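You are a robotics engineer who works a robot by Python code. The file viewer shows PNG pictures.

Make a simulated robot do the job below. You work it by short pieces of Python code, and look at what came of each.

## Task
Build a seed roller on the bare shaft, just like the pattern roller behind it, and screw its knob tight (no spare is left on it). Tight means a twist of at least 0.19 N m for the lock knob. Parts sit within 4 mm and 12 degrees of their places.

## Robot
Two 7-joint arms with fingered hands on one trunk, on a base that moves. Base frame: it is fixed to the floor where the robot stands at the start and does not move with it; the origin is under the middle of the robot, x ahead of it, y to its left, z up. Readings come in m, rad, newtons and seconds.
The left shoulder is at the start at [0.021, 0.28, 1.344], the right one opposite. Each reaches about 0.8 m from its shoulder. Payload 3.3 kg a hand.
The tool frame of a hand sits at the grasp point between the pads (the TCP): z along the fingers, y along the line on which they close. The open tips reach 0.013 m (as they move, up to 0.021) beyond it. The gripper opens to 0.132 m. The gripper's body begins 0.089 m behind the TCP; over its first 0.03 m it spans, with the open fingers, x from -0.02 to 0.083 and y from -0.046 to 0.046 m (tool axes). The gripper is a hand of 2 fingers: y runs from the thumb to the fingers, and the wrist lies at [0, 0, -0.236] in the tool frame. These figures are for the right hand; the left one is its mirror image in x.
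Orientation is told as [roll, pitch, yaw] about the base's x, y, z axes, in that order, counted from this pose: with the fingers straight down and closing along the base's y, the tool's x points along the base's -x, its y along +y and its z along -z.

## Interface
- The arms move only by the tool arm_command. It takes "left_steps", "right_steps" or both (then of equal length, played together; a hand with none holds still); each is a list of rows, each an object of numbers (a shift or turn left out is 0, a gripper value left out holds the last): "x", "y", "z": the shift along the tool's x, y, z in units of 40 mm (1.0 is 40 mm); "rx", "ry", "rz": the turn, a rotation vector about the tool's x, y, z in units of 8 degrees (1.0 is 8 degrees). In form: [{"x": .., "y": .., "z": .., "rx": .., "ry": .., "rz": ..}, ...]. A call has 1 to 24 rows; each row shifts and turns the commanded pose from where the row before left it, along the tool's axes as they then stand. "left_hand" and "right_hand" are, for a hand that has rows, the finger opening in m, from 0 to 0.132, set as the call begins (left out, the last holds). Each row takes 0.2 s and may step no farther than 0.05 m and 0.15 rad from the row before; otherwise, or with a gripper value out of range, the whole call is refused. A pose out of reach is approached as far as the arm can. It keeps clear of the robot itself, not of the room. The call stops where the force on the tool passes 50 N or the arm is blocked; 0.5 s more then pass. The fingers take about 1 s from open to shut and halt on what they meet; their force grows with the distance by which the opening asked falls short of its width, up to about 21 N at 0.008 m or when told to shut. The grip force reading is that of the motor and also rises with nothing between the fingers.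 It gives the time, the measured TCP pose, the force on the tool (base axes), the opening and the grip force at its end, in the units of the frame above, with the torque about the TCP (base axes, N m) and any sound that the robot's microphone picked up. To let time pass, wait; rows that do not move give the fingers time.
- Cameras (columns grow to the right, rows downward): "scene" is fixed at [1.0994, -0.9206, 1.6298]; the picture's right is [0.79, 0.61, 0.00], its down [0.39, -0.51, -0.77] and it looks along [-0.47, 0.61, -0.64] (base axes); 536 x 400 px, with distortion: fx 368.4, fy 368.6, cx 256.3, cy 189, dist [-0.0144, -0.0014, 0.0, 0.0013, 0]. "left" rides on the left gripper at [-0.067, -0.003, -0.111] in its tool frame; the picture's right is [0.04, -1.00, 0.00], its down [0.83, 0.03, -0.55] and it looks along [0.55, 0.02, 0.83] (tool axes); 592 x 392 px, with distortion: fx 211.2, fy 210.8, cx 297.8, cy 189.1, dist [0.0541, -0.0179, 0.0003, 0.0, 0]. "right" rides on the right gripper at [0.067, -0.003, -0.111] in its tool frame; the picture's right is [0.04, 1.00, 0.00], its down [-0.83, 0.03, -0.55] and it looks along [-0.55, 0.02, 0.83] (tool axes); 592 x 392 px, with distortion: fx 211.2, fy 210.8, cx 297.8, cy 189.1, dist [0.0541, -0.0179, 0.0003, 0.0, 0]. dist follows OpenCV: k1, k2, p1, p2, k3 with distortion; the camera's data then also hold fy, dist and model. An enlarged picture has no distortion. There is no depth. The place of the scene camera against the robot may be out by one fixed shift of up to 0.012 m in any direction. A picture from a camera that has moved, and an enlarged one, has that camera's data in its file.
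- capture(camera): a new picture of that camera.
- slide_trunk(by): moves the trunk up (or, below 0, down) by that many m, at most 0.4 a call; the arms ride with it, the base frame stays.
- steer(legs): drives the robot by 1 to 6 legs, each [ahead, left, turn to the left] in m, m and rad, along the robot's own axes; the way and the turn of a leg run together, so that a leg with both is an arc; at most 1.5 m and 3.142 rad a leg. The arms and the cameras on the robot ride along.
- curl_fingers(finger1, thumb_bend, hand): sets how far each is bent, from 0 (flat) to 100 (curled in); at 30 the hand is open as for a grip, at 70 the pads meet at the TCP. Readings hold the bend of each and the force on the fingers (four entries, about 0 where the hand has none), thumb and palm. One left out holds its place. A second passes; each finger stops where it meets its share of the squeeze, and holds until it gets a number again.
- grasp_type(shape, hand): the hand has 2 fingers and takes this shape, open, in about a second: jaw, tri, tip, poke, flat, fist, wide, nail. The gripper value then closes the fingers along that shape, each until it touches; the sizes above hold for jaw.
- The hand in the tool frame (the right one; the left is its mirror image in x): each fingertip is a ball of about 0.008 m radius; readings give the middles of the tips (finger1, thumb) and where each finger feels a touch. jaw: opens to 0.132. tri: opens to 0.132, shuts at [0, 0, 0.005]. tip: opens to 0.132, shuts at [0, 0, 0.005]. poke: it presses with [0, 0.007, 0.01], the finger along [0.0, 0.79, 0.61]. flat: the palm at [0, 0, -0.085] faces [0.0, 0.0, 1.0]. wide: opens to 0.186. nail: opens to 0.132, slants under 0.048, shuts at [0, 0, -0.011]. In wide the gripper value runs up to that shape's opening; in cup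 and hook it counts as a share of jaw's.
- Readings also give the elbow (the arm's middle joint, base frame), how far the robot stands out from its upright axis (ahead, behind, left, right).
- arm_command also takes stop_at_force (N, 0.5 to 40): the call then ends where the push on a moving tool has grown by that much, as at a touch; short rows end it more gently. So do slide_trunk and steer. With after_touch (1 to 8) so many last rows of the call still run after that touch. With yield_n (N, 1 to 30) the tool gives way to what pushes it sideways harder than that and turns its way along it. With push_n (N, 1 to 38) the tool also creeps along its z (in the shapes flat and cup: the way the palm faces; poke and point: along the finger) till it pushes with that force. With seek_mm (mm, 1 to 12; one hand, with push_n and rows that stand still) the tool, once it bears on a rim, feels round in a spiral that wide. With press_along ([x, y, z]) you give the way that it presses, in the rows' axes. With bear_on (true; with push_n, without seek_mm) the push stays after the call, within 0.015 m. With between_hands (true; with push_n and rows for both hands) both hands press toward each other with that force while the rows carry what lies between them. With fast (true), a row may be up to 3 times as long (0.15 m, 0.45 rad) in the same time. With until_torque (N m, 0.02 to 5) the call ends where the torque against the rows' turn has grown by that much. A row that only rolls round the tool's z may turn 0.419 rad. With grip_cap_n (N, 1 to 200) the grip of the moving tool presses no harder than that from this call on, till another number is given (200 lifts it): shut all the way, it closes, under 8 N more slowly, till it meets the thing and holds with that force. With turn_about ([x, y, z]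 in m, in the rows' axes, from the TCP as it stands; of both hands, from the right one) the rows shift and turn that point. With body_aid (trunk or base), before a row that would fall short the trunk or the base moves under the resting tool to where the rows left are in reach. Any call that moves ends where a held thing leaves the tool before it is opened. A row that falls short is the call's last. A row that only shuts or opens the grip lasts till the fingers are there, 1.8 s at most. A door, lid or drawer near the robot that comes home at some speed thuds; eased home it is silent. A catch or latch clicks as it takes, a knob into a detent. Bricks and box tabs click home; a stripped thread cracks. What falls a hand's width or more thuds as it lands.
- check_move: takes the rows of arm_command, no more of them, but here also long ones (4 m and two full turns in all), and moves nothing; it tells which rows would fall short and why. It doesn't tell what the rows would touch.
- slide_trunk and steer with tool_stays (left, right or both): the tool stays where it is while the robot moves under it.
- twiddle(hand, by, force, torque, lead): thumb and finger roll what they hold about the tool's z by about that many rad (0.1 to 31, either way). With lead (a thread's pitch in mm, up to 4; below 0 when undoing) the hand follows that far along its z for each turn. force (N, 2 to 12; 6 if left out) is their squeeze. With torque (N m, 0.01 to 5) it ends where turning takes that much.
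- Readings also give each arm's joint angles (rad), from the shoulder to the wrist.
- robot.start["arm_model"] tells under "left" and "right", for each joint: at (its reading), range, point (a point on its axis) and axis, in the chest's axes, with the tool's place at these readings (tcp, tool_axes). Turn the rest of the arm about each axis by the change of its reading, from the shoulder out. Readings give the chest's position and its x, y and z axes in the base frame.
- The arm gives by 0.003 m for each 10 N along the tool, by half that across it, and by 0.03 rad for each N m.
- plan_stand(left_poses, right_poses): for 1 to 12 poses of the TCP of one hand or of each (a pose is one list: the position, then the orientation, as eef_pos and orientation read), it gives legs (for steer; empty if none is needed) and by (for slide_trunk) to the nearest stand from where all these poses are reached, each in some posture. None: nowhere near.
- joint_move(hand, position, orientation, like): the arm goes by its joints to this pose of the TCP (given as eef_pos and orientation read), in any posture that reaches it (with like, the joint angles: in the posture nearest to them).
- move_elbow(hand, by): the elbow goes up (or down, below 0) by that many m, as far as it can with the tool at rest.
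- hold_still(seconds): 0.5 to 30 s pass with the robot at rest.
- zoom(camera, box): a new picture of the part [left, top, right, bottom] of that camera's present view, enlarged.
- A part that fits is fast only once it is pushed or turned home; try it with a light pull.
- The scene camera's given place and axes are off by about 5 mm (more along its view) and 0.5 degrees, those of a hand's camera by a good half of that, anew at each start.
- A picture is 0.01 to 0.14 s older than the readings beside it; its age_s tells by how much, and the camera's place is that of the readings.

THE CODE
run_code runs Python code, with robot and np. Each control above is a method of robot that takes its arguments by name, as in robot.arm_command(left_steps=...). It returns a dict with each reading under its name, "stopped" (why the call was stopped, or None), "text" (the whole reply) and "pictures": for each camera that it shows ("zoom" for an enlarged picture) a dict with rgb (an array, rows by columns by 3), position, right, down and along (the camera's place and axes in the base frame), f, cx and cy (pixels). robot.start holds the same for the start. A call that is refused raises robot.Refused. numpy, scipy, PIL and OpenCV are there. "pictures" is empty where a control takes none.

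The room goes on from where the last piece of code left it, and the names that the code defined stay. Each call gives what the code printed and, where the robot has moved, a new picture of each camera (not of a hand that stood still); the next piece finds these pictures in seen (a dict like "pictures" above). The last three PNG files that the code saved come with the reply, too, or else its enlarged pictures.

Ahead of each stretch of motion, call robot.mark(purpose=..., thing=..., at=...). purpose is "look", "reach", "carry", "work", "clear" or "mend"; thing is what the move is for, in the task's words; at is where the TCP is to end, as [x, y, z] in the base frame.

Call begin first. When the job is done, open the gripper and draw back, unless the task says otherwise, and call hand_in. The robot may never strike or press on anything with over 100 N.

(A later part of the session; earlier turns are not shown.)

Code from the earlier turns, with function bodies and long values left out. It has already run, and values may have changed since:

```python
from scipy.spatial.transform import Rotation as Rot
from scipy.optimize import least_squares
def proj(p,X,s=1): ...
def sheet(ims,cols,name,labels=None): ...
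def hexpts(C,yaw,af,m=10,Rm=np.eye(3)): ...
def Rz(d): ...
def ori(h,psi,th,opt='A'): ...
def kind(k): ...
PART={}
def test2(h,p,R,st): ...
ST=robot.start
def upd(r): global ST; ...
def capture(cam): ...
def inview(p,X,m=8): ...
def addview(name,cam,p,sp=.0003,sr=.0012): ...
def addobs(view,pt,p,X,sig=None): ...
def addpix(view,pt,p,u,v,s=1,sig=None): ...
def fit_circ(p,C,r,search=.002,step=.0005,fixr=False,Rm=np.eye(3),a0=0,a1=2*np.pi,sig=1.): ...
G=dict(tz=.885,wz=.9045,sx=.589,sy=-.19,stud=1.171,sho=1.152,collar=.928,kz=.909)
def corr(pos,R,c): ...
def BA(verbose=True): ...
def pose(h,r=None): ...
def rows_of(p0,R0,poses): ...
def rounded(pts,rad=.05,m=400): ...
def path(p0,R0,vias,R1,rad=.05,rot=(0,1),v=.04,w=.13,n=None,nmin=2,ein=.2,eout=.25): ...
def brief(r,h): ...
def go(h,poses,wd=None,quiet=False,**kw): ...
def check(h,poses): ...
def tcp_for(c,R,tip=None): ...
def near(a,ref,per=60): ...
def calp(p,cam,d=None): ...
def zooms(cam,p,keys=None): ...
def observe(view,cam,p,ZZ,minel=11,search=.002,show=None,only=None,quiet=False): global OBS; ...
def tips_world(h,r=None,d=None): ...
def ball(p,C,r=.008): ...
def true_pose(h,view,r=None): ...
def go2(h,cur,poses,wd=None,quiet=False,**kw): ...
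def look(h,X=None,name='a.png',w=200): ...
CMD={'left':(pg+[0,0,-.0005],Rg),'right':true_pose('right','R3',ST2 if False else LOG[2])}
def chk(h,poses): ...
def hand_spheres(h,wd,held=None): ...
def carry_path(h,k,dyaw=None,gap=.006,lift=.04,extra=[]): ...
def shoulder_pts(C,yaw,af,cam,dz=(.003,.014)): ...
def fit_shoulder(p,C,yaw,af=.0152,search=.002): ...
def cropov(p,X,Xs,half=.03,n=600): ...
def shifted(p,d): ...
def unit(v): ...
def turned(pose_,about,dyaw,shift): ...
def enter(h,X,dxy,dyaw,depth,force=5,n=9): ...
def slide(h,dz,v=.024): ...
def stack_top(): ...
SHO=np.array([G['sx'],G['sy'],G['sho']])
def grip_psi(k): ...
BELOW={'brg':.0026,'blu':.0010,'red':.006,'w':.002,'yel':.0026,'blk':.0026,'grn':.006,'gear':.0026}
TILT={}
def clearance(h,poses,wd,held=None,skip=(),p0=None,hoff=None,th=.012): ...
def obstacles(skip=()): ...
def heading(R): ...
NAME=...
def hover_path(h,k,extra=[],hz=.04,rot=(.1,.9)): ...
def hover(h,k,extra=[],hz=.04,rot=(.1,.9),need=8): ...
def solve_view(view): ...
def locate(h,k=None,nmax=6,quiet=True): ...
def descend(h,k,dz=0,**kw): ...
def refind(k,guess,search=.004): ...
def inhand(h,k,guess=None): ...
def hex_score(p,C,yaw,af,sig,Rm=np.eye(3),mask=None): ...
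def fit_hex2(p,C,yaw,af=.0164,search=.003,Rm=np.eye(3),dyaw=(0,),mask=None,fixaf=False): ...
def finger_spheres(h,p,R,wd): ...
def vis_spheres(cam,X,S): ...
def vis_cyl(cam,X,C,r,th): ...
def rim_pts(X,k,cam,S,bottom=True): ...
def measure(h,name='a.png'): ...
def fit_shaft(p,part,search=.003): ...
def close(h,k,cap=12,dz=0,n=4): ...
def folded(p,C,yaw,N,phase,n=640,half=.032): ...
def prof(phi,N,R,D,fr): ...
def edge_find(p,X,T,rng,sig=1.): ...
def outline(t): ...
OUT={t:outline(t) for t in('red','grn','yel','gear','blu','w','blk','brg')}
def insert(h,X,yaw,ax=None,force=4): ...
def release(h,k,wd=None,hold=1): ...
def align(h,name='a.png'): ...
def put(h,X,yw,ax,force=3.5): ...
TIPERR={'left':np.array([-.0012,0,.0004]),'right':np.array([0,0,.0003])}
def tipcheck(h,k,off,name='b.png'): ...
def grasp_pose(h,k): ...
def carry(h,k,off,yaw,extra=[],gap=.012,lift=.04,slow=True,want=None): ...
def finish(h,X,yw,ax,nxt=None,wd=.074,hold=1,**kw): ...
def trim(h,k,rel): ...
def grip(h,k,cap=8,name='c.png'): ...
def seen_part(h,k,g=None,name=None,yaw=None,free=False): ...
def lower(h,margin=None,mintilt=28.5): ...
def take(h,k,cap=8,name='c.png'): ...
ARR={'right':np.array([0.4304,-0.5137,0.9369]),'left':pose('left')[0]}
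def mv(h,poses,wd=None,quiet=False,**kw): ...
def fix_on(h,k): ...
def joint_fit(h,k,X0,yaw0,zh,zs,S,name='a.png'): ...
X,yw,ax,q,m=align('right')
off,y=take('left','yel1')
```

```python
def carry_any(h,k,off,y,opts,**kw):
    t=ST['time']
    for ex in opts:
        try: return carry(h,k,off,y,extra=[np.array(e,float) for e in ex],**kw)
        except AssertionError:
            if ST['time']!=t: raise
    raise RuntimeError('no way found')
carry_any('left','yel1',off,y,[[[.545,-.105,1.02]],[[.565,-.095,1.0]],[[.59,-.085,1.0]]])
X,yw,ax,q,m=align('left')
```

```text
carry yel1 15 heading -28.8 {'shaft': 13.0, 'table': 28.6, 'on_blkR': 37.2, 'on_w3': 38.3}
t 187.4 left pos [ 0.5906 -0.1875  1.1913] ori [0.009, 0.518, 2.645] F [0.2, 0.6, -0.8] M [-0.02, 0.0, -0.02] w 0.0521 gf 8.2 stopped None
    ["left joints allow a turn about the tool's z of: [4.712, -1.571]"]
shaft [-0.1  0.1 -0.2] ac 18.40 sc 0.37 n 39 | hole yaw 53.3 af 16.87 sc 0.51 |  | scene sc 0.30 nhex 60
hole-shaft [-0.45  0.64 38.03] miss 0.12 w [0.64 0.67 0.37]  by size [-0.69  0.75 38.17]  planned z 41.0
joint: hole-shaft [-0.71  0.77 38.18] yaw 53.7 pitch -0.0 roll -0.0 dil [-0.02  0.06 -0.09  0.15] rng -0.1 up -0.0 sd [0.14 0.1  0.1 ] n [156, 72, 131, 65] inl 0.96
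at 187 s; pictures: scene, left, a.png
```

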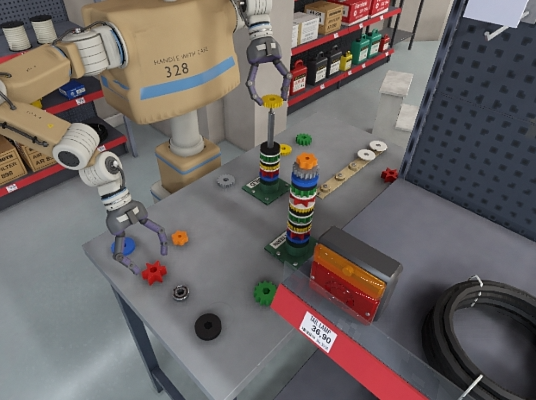

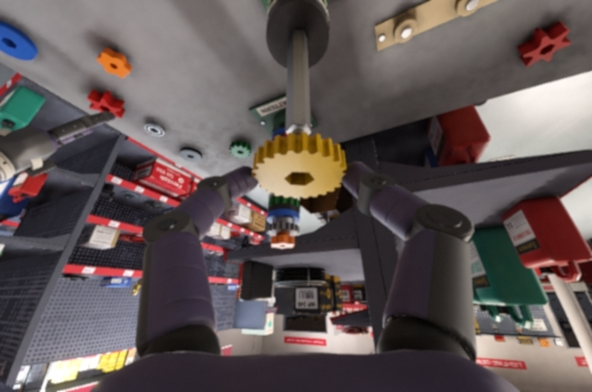

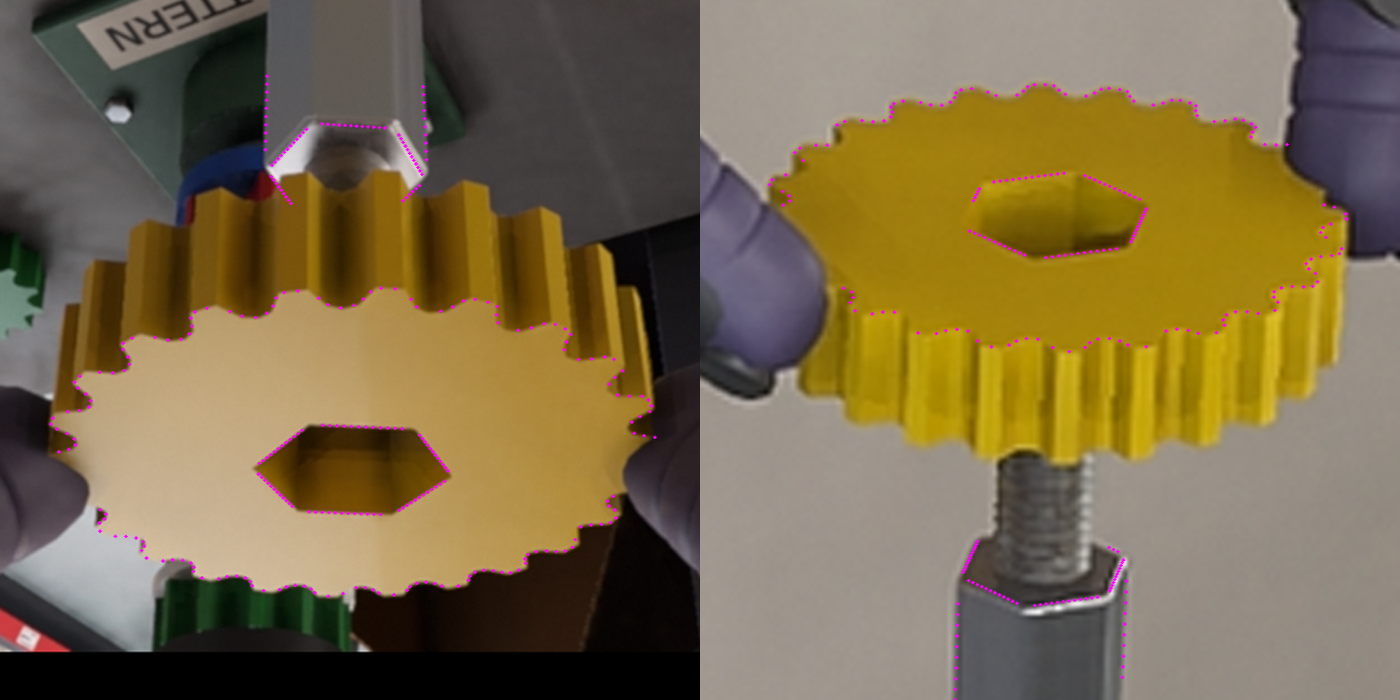

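```python
finish('left',X,yw,ax,'w4')
off,y=take('left','w4')
carry('left','w4',off,y,gap=.013)
X,yw,ax,q,m=align('left')
```

```text
t 189.8 left pos [ 0.5934 -0.1881  1.1534] ori [0.01, 0.518, 2.645] F [-0.2, 0.0, -0.6] M [-0.05, 0.04, 0.01] w 0.0521 gf 8.1 stopped None
    ["left joints allow a turn about the tool's z of: [4.712, -1.396]"]
lower 0.0978 6 {'on_blkR': 5.6, 'shaft': 16.6, 'on_w3': 17.1, 'on_grnR': 22.4}
t 191.5 left pos [ 0.5917 -0.1867  1.0561] ori [0.01, 0.518, 2.645] F [-0.6, 0.7, -0.2] M [-0.01, 0.04, -0.01] w 0.0521 gf 8.0 stopped None
    ["left joints allow a turn about the tool's z of: [4.712, -1.396]"]
   fingers [6.9, 0.0, 0.1, 0.0, 6.9, 0.0]
release 5 {'on_yel1': 7.5, 'on_blkR': 12.0, 'shaft': 19.9, 'on_w3': 20.7}
t 193.7 left pos [ 0.5391 -0.1566  1.0914] ori [0.009, 0.522, 2.645] F [-0.5, 0.9, 0.4] M [0.02, -0.02, 0.0] w 0.0746 gf 0.2 stopped None
    ["left joints allow a turn about the tool's z of: [4.887, -1.047]"]
hover w4 13 {'on_yel1': 23.5, 'on_blkR': 30.5, 'w4': 32.5, 'shaft': 37.8}
t 197.4 left pos [0.7596 0.1599 0.9425] ori [0.01, 0.523, 2.277] F [-0.8, -0.5, 0.6] M [0.03, -0.01, 0.0] w 0.0746 gf 0.1 stopped None
    ["left joints allow a turn about the tool's z of: [2.967, -3.665]"]
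seen w4 top from tips (along,left,up) [  3.5  -0.6 -37.6] yaw 40.5 pitch -0.0 roll 0.0 dil [-0.    0.12] inl 0.99
   fix [-2.6  4.  -0. ] drift [0. 0. 0.] read-new [ 1.1 -1.  -0.6] yaw 40.5 vs 40.0
descend w4 3 {'table': 9.7, 'w5': 10.5, 'redF': 76.1, 'grnL': 136.3}
t 198.5 left pos [0.7624 0.155  0.9015] ori [0.012, 0.523, 2.277] F [0.0, -0.8, -1.0] M [0.02, -0.01, -0.06] w 0.0746 gf 0.2 stopped None
    ["left joints allow a turn about the tool's z of: [2.967, -6.283]"]
   touch [0.0, 0.0, 0.0, 0.1, 0.0, 0.1]
seen w4 top from tips (along,left,up) [-2.9  1.   1.8] yaw 40.6 pitch -0.0 roll -0.0 dil [-0.    0.12] inl 0.99
t 199.8 left pos [0.7627 0.1551 0.9016] ori [0.01, 0.523, 2.277] F [-0.8, 0.5, 0.4] M [-0.01, 0.04, -0.03] w 0.0539 gf 7.5 stopped None
    ["left joints allow a turn about the tool's z of: [2.967, -6.283]"]
   fingers [7.3, 0.1, 0.0, 0.0, 7.2, 0.0] [[0.0004, 0.036, 0.0053], [0.0002, -0.0357, 0.0046]]
seen w4 top from tips (along,left,up) [-4.2  0.3  2.3] yaw 40.2 pitch -0.6 roll -0.6 dil [-0.    0.11] inl 0.97
carry w4 19 heading -36.6 {'shaft': 14.0, 'w5': 28.3, 'table': 35.2, 'redF': 71.0}
t 204.7 left pos [ 0.5937 -0.1889  1.1871] ori [0.011, 0.521, 2.507] F [0.5, 0.9, -1.0] M [-0.01, 0.01, 0.02] w 0.0538 gf 7.7 stopped None
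    ["left joints allow a turn about the tool's z of: [4.538, -1.745]"]
shaft [-1.4  0.7 -1.8] ac 18.41 sc 0.36 n 59 | hole yaw 54.7 af 17.44 sc 0.37 | rim: scale -2.9% off (-0.1,-0.1) pitch -0.7 deg | scene sc 0.40 nhex 60
hole-shaft [-0.24 -2.11 35.66] miss 0.14 w [0.71 0.66 0.26]  by size [-0.8  -1.71 36.03]  planned z 34.0
joint: hole-shaft [-0.38 -2.02 35.51] yaw 53.3 pitch -0.9 roll -0.3 dil [-0.    0.14 -0.09  0.27] rng 0.8 up -0.1 sd [0.13 0.12 0.1 ] n [143, 71, 129, 58] inl 0.94
at 205 s; pictures: scene, left, b.png, c.png, a.png
```

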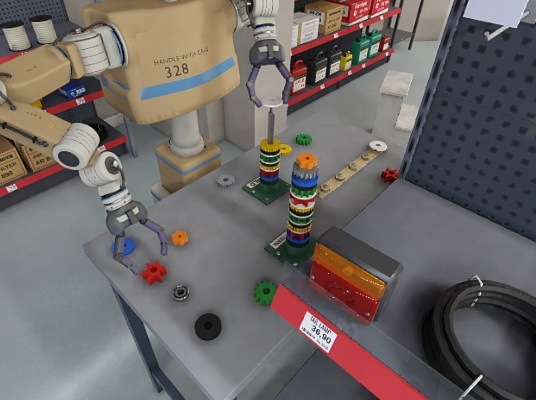

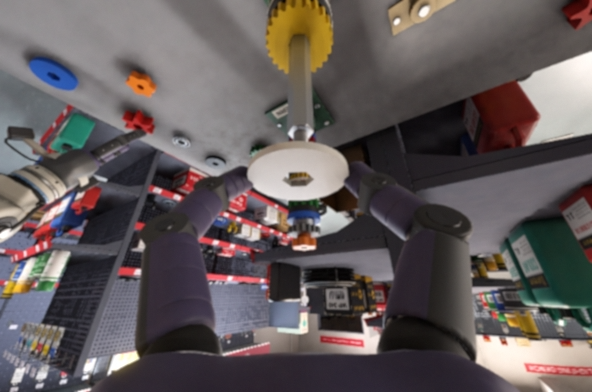

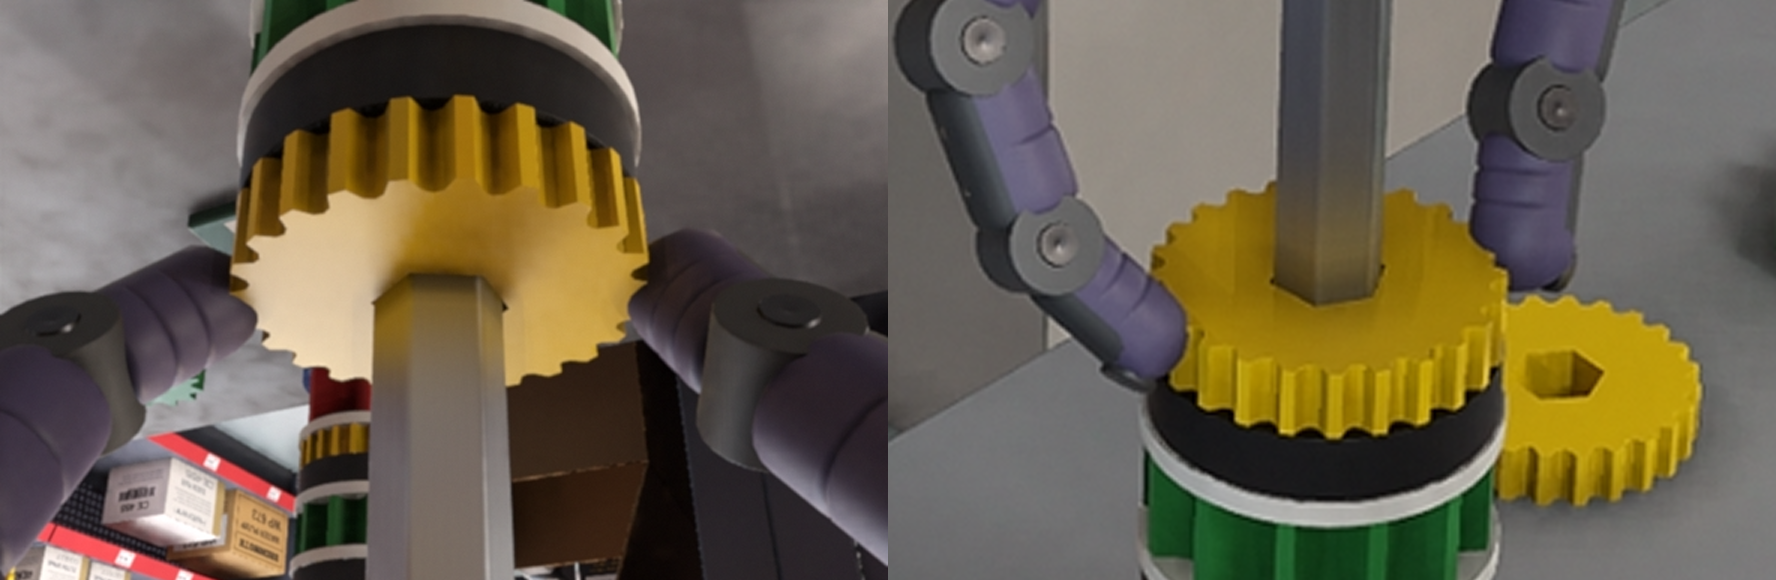

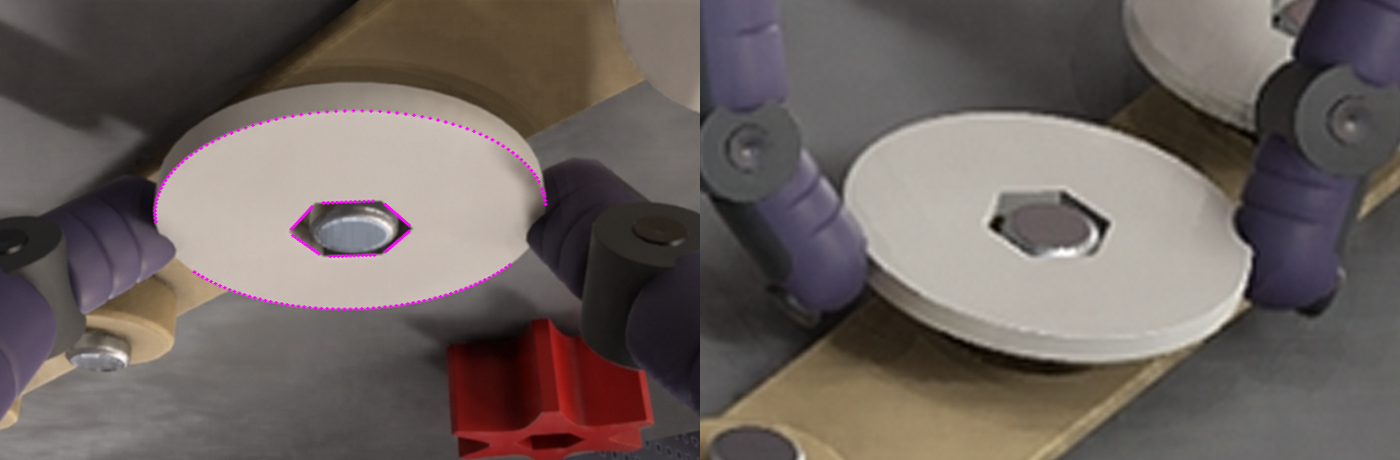

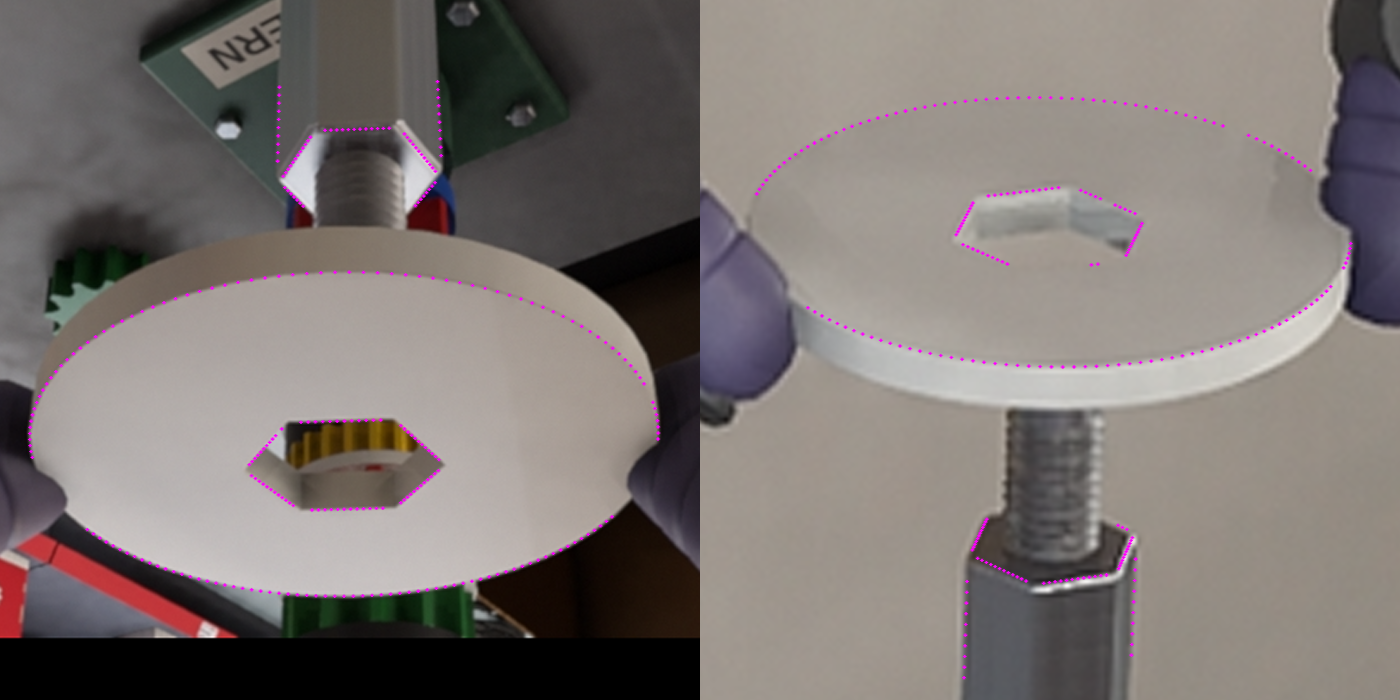

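```python
finish('left',X,yw,ax,'w5')
off,y=take('right','redR',cap=11)
carry_any('right','redR',off,y,[[],[[.60,-.42,1.03]]],gap=.011)
X,yw,ax,q,m=align('right')
```

```text
t 206.6 left pos [ 0.5936 -0.1885  1.1493] ori [0.004, 0.507, 2.514] F [0.0, -0.2, -0.4] M [-0.03, -0.02, 0.01] w 0.0538 gf 7.7 stopped None
    ["left joints allow a turn about the tool's z of: [4.538, -1.571]"]
lower 0.0901 5 {'on_yel1': -2.1, 'on_blkR': 8.5, 'shaft': 16.5, 'on_w3': 20.1}
t 208.0 left pos [ 0.5934 -0.188   1.0591] ori [0.007, 0.506, 2.513] F [-0.2, -0.5, 0.2] M [0.04, -0.03, -0.01] w 0.0538 gf 7.9 stopped None
    ["left joints allow a turn about the tool's z of: [4.538, -1.745]"]
   fingers [7.4, 0.1, 0.0, 0.0, 7.4, 0.0]
release 5 {'on_w4': 5.4, 'on_yel1': 7.0, 'on_blkR': 13.6, 'shaft': 18.4}
t 210.1 left pos [ 0.5451 -0.1513  1.095 ] ori [0.008, 0.508, 2.514] F [0.2, 0.0, 0.8] M [0.01, 0.01, 0.0] w 0.0752 gf 0.1 stopped None
    ["left joints allow a turn about the tool's z of: [4.538, -1.396]"]
hover w5 15 {'on_w4': 32.0, 'w5': 32.7, 'on_yel1': 35.0, 'on_blkR': 42.5}
t 214.1 left pos [0.7689 0.2356 0.9426] ori [0.013, 0.52, 2.511] F [0.0, 0.4, 0.3] M [0.0, 0.01, -0.01] w 0.0752 gf 0.0 stopped None
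    ["left joints allow a turn about the tool's z of: [2.967, -3.665]"]
seen redR top from tips (along,left,up) [ -3.5   1.4 -35.4] yaw 25.8 pitch -0.0 roll 0.0 dil [-0.25  0.17] inl 0.99
   fix [ 0.3 -4.7  0.5] drift [2.2 3.1 1.2] read-new [-0.   1.7  0. ] yaw 25.8 vs 25.3
descend redR 3 {'table': 11.0, 'knob': 43.2, 'blu2': 52.0, 'brgR': 66.2}
t 215.7 right pos [ 0.5692 -0.626   0.9053] ori [-0.002, -0.52, -0.083] F [-0.1, 0.4, -0.6] M [0.02, 0.0, -0.01] w 0.0598 gf 0.1 stopped None
    ["right joints allow a turn about the tool's z of: [2.618, -3.491]"]
   touch [0.0, 0.0, 0.0, 0.1, 0.1, 0.1]
seen redR top from tips (along,left,up) [-2.2 -4.3  6. ] yaw 25.8 pitch 0.0 roll 0.0 dil [-0.24  0.13] inl 0.98
   trim [-1.4277 -4.3085  4.6634]
t 216.2 right pos [ 0.5658 -0.6317  0.905 ] ori [-0.002, -0.52, -0.083] F [-0.1, -0.2, -0.6] M [0.0, -0.01, -0.03] w 0.0598 gf 0.0 stopped None
    ["right joints allow a turn about the tool's z of: [2.618, -3.491]"]
seen redR top from tips (along,left,up) [-1.6  2.3  7.1] yaw 25.7 pitch 0.0 roll 0.0 dil [-0.26  0.13] inl 0.98
t 217.8 right pos [ 0.5658 -0.6315  0.9048] ori [-0.002, -0.52, -0.083] F [-0.5, 0.1, 0.0] M [0.01, 0.01, -0.03] w 0.0323 gf 11.0 stopped None
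    ["right joints allow a turn about the tool's z of: [2.618, -3.491]"]
   fingers [9.7, 0.0, 0.0, 0.1, 9.6, 0.0] [[0.0, 0.0225, 0.005], [0.0, -0.0226, 0.0044]]
seen redR top from tips (along,left,up) [-2.2  0.7  8.1] yaw 24.3 pitch -1.1 roll -0.2 dil [-0.25  0.14] inl 0.97
carry redR 20 heading 24.6 {'shaft': 12.0, 'table': 28.9, 'brgR': 46.3, 'knob': 60.9}
t 222.8 right pos [ 0.5934 -0.1909  1.1998] ori [-0.001, -0.522, 0.425] F [-0.2, -0.7, -0.3] M [0.02, 0.0, -0.01] w 0.032 gf 10.8 stopped None
    ["right joints allow a turn about the tool's z of: [1.745, -4.712]"]
shaft [-0.6  0.9 -0.1] ac 18.03 sc 0.28 n 42 | hole yaw 53.8 af 17.33 sc 0.41 |  | scene sc 0.33 nhex 38
hole-shaft [ 3.59 -1.69 50.74] miss -1.51 w [0.18 0.59 0.79]  by size [ 0.64 -2.7  53.11]  planned z 52.0
joint: hole-shaft [ 2.81 -1.75 50.05] yaw 53.7 pitch -1.0 roll -0.2 dil [-0.03  0.16 -0.12  0.16] rng 0.8 up -1.5 sd [0.13 0.09 0.12] n [138, 72, 106, 37] inl 0.93
at 223 s; pictures: scene, right, left, b.png, c.png, a.png
```

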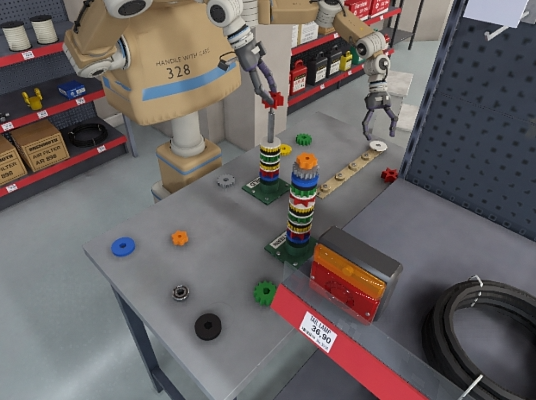

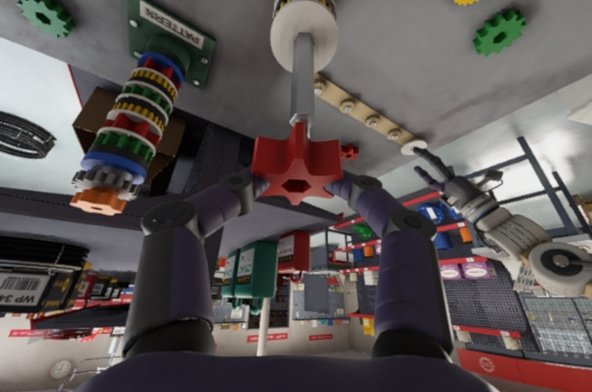

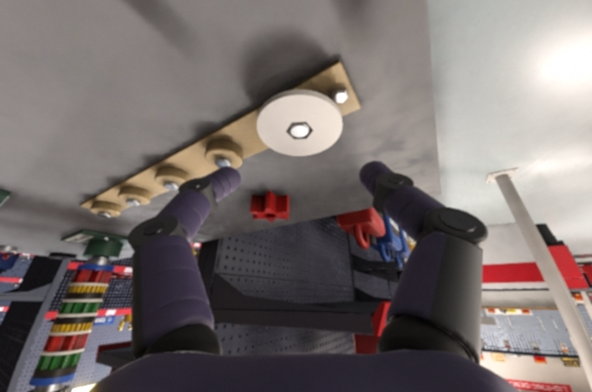

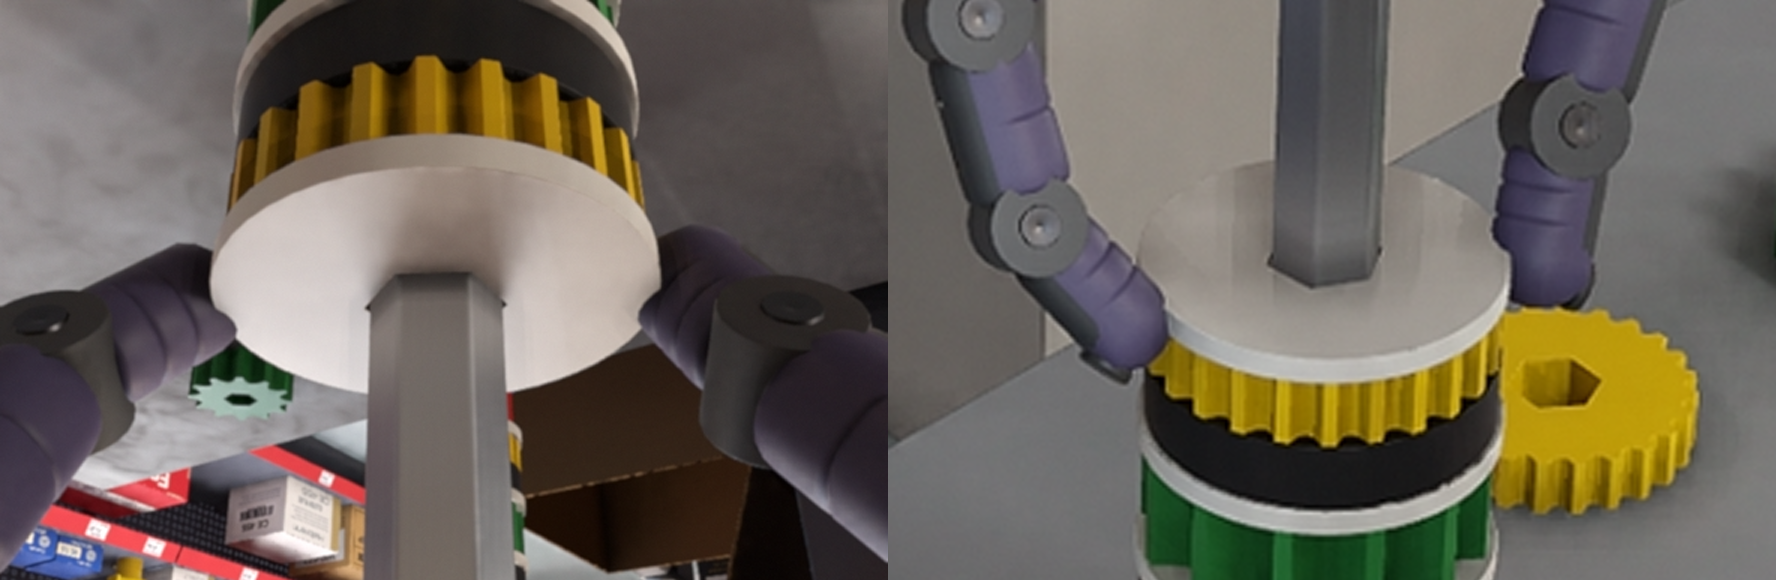

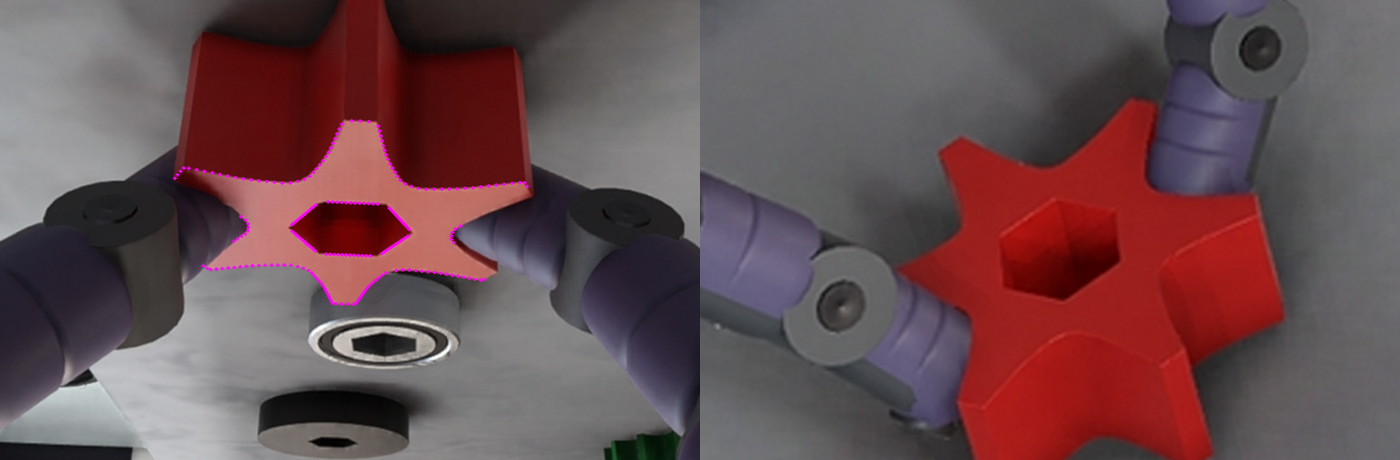

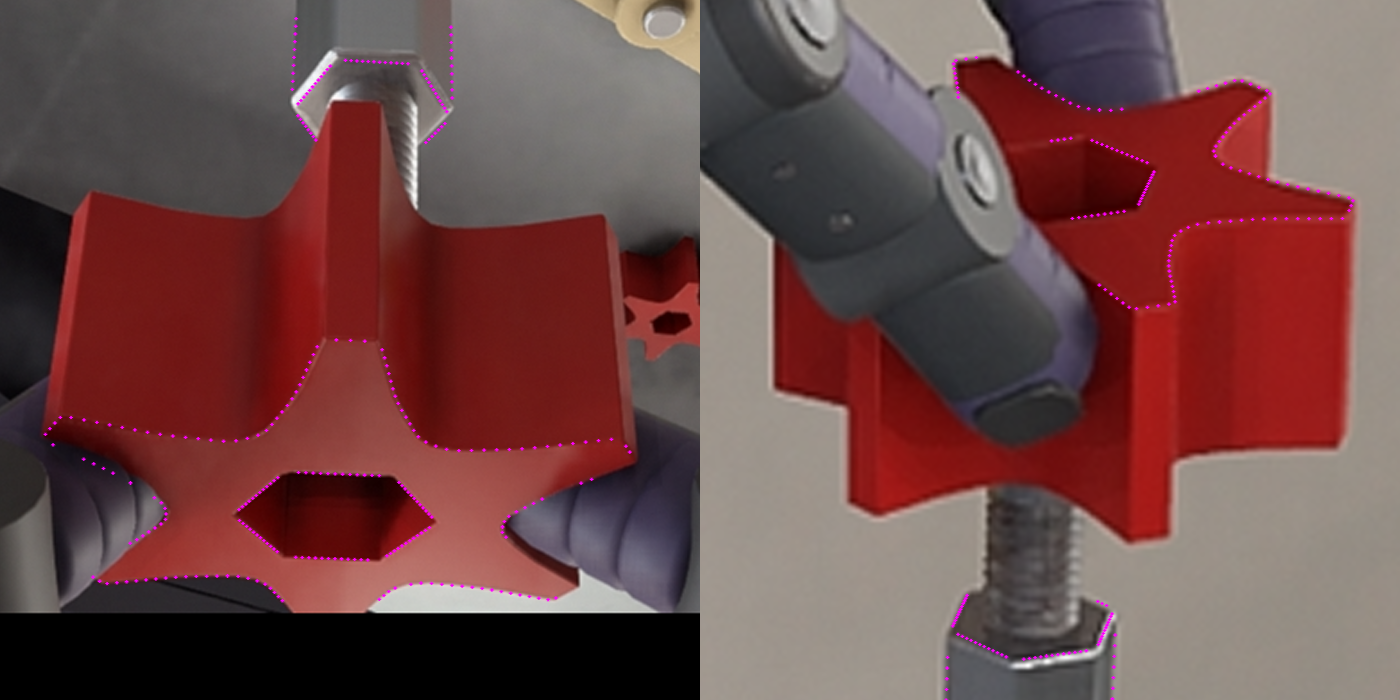

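```python
def fix_on(h,k):
    off,y,rel=seen_part(h,k,g=PART[k]['c'])
    R=pose(h)[1]; B=Rz(np.degrees(np.arctan2(R[1,1],R[0,1]))+(-90 if h=='right' else 90)); drift=pose(h)[0]-ARR[h]
    pn=PART[k]['c']-R@off+B@TIPERR[h]-.3*drift
    print('   fix',np.round((pn-CMD[h][0])*1e3,1),'drift',np.round(drift*1e3,1),'read-new',np.round((ARR[h]-pn)*1e3,1),'yaw %.1f vs %.1f'%(y,PART[k]['yaw']))
    assert np.linalg.norm(pn-CMD[h][0])<.009 and abs(y-PART[k]['yaw'])<3
    CMD[h]=(pn,CMD[h][1])
def descend(h,k,dz=0,**kw):
    pg,Rg=grasp_pose(h,k); pg=pg+[0,0,dz]; p0,R0_=CMD[h]; H=p0[2]-pg[2]; rv=Rot.from_matrix(R0_.T@Rg).as_rotvec(); ps=[]
    for fz,fl in((.2,.45),(.5,.8),(.75,.95),(.91,1),(.98,1),(1,1)):
        ps.append((np.r_[p0[:2]+(pg-p0)[:2]*fl,p0[2]-H*fz],R0_@Rot.from_rotvec(rv*fl).as_matrix()))
    cl=clearance(h,ps,ST[h+'_gripper_width'],skip=(k,)); print('descend',k,len(ps),cl)
    assert min(v for j,v in cl.items() if j!='table')>2 and cl.get('table',9)>-2
    robot.mark(purpose='reach',thing=NAME[kind(k)],at=[float(x) for x in pg])
    return mv(h,ps,**kw)
def trim(h,k,rel):
    p0,R0_=CMD[h]; B=Rz(np.degrees(np.arctan2(R0_[1,1],R0_[0,1]))+(-90 if h=='right' else 90)); e=(rel-TIPERR[h]-[0,0,BELOW[kind(k)]])*[.65,.6,.9]
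    mv(h,[(p0+B@e*.6,R0_),(p0+B@e,R0_)]); CMD[h]=(p0,R0_)
    return seen_part(h,k)
TILT['blkF']=35
pgF,RgF=grasp_pose('right','blkF'); stc=[ST['chest position'][0],ST['chest position'][1],-6.5,ST['chest position'][2]]
for tl in(30,35,38): print(tl,test2('right',PART['blkF']['c'],ori('right',-9,tl),stc))
finish('right',X,yw,ax,None,hold=2)
ps=hover_path('right','blkF'); pg,Rg=grasp_pose('right','blkF')
print(clearance('right',ps+[(pg,Rg)],.074),chk('right',ps+[(pg,Rg)]))
```

```text
30 (np.float64(0.12548664660982362), array([ 1.2964,  0.5184, -1.6262,  0.5755, -0.7491, -0.0295,  0.1118]))
35 (np.float64(0.36465798563343216), array([ 1.2389,  0.6413, -1.5702,  0.8147, -0.6414, -0.164 ,  0.1393]))
38 (np.float64(0.4589809550171991), array([ 1.2046,  0.6904, -1.5579,  0.909 , -0.5671, -0.2166,  0.1433]))
t 224.8 right pos [ 0.5907 -0.1898  1.1616] ori [0.003, -0.502, 0.423] F [-0.1, 0.1, 0.3] M [0.01, 0.0, 0.01] w 0.032 gf 10.7 stopped None
    ["right joints allow a turn about the tool's z of: [1.745, -4.712]"]
lower 0.0818 5 {'shaft': 4.9, 'on_w4': 11.5, 'on_yel1': 15.5, 'on_blkR': 27.5}
t 226.3 right pos [ 0.5899 -0.1901  1.0812] ori [0.003, -0.502, 0.423] F [-0.5, 0.4, 2.2] M [0.01, -0.01, -0.01] w 0.032 gf 10.9 stopped None
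    ["right joints allow a turn about the tool's z of: [1.745, -4.538]"]
   fingers [10.4, 0.0, 0.0, 0.1, 9.5, 0.0]
release 6 {'on_w4': 15.3, 'on_redR': 16.9, 'on_yel1': 19.3, 'shaft': 21.2}
t 228.8 right pos [ 0.5344 -0.2154  1.1167] ori [0.003, -0.504, 0.423] F [0.4, 0.2, 0.2] M [0.0, -0.02, 0.01] w 0.0729 gf 0.1 stopped None
    ["right joints allow a turn about the tool's z of: [1.396, -4.712]"]
{'table': 1.2, 'blkF': 8.0, 'brgR': 30.2, 'on_redR': 34.1} True
at 229 s; pictures: scene, right, b.png
```

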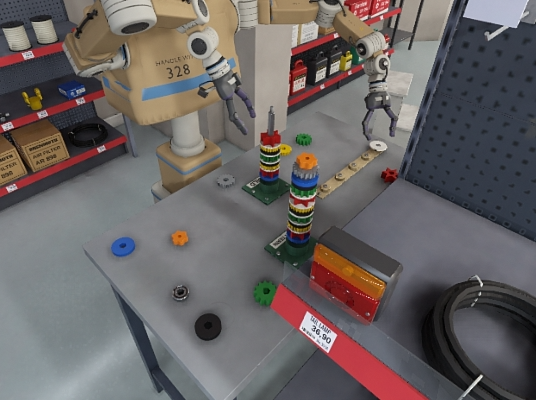

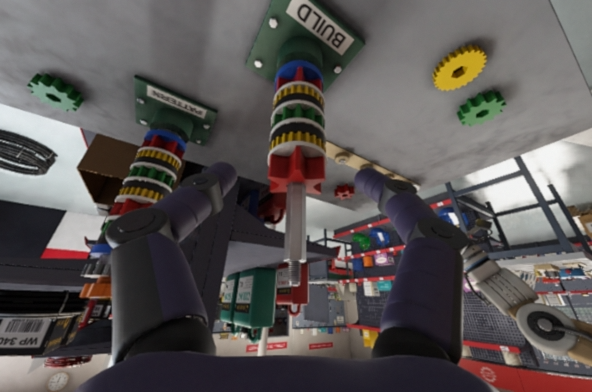

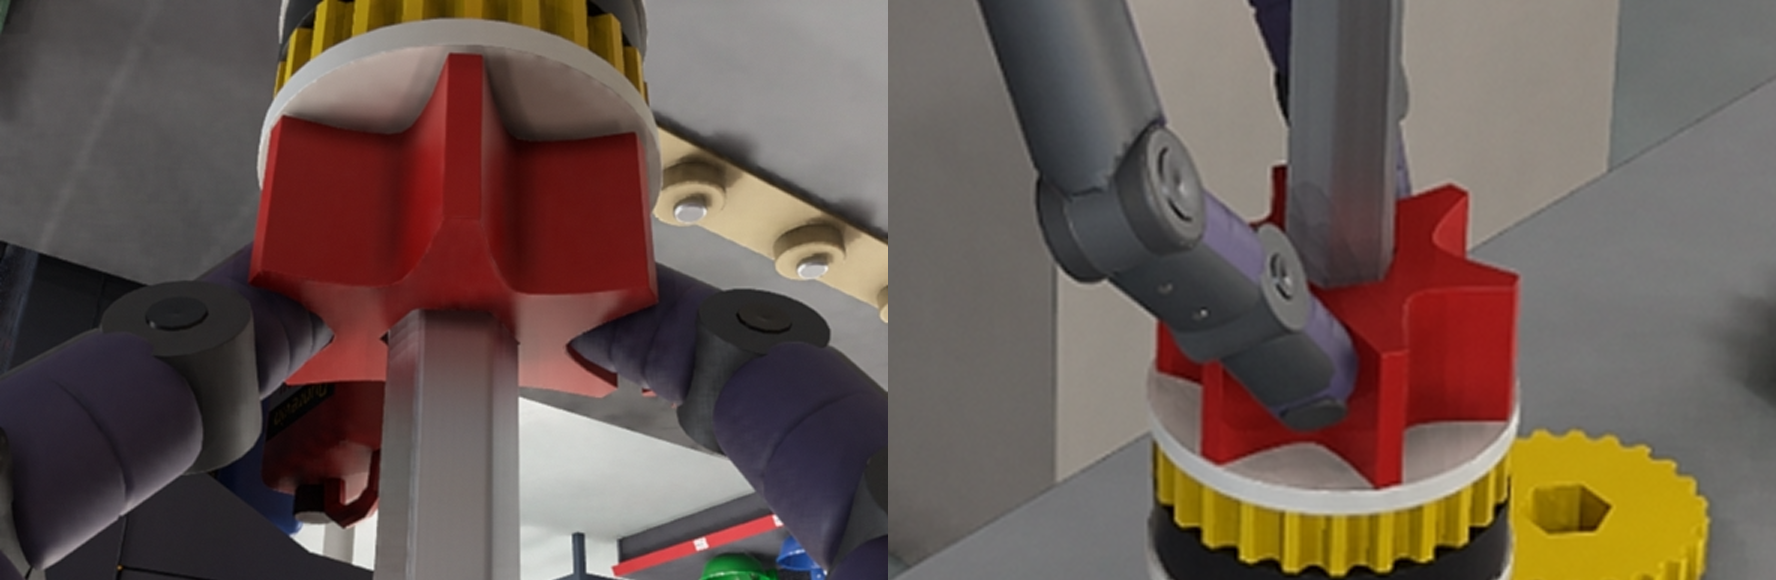

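```python
hover('right','blkF')
off,y=take('left','w5')
carry('left','w5',off,y,gap=.013)
X,yw,ax,q,m=align('left')
```

```text
hover blkF 16 {'blkF': 32.4, 'on_redR': 34.1, 'on_w4': 36.0, 'on_yel1': 39.4}
t 232.9 right pos [ 0.7656 -0.6534  0.9353] ori [0.009, -0.611, -0.164] F [0.0, -0.1, 0.9] M [0.0, 0.06, 0.01] w 0.073 gf 0.0 stopped None
    ["right joints allow a turn about the tool's z of: [6.283, -3.84]"]
seen w5 top from tips (along,left,up) [  0.4   0.1 -37.5] yaw 54.5 pitch -0.0 roll 0.0 dil [-0.    0.14] inl 0.99
   fix [-1.3  0.7  0. ] drift [-0.1  0.4 -0.3] read-new [ 0.7 -0.9 -0.5] yaw 54.5 vs 53.3
descend w5 6 {'table': 9.7, 'redF': 125.0, 'grnL': 168.7, 'yel2': 244.0}
t 234.5 left pos [0.7689 0.2353 0.9029] ori [0.013, 0.52, 2.511] F [0.6, -0.5, 0.4] M [0.01, 0.02, -0.03] w 0.0752 gf 0.1 stopped None
    ["left joints allow a turn about the tool's z of: [2.967, -6.283]"]
   touch [0.1, 0.0, 0.0, 0.0, 0.0, 0.0]
seen w5 top from tips (along,left,up) [-0.5  1.2  1.7] yaw 54.6 pitch -0.0 roll 0.0 dil [-0.    0.13] inl 0.99
t 235.9 left pos [0.769  0.2354 0.9029] ori [0.013, 0.52, 2.511] F [0.3, 1.0, -0.7] M [0.02, 0.02, -0.01] w 0.0549 gf 8.1 stopped None
    ["left joints allow a turn about the tool's z of: [2.967, -6.283]"]
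   fingers [7.2, 0.1, 0.0, 0.0, 7.4, 0.0] [[0.0004, 0.0357, 0.0053], [0.0, -0.036, 0.0043]]
seen w5 top from tips (along,left,up) [-1.6 -0.1  2.3] yaw 54.3 pitch 0.0 roll -0.3 dil [-0.    0.12] inl 0.98
carry w5 20 heading -37.4 {'shaft': 14.0, 'table': 35.7, 'on_redR': 97.4, 'redF': 111.4}
t 241.0 left pos [ 0.5919 -0.187   1.1884] ori [0.015, 0.519, 2.499] F [-0.3, -0.5, -0.5] M [0.0, 0.03, 0.02] w 0.055 gf 7.3 stopped None
    ["left joints allow a turn about the tool's z of: [4.538, -1.745]"]
shaft [-0.1  1.3 -1. ] ac 18.32 sc 0.38 n 60 | hole yaw 54.8 af 17.16 sc 0.39 | rim: scale -1.9% off (0.0,-0.1) pitch -0.0 deg | scene sc 0.36 nhex 60
hole-shaft [-0.56  0.12 36.1 ] miss 0.18 w [0.71 0.65 0.25]  by size [-0.62  0.12 36.12]  planned z 34.0
joint: hole-shaft [-0.69  0.18 36.15] yaw 54.0 pitch -0.1 roll -0.6 dil [-0.01  0.15 -0.09  0.3 ] rng 0.1 up -0.0 sd [0.13 0.13 0.1 ] n [144, 70, 111, 50] inl 0.95
at 241 s; pictures: scene, right, left, c.png, a.png
```

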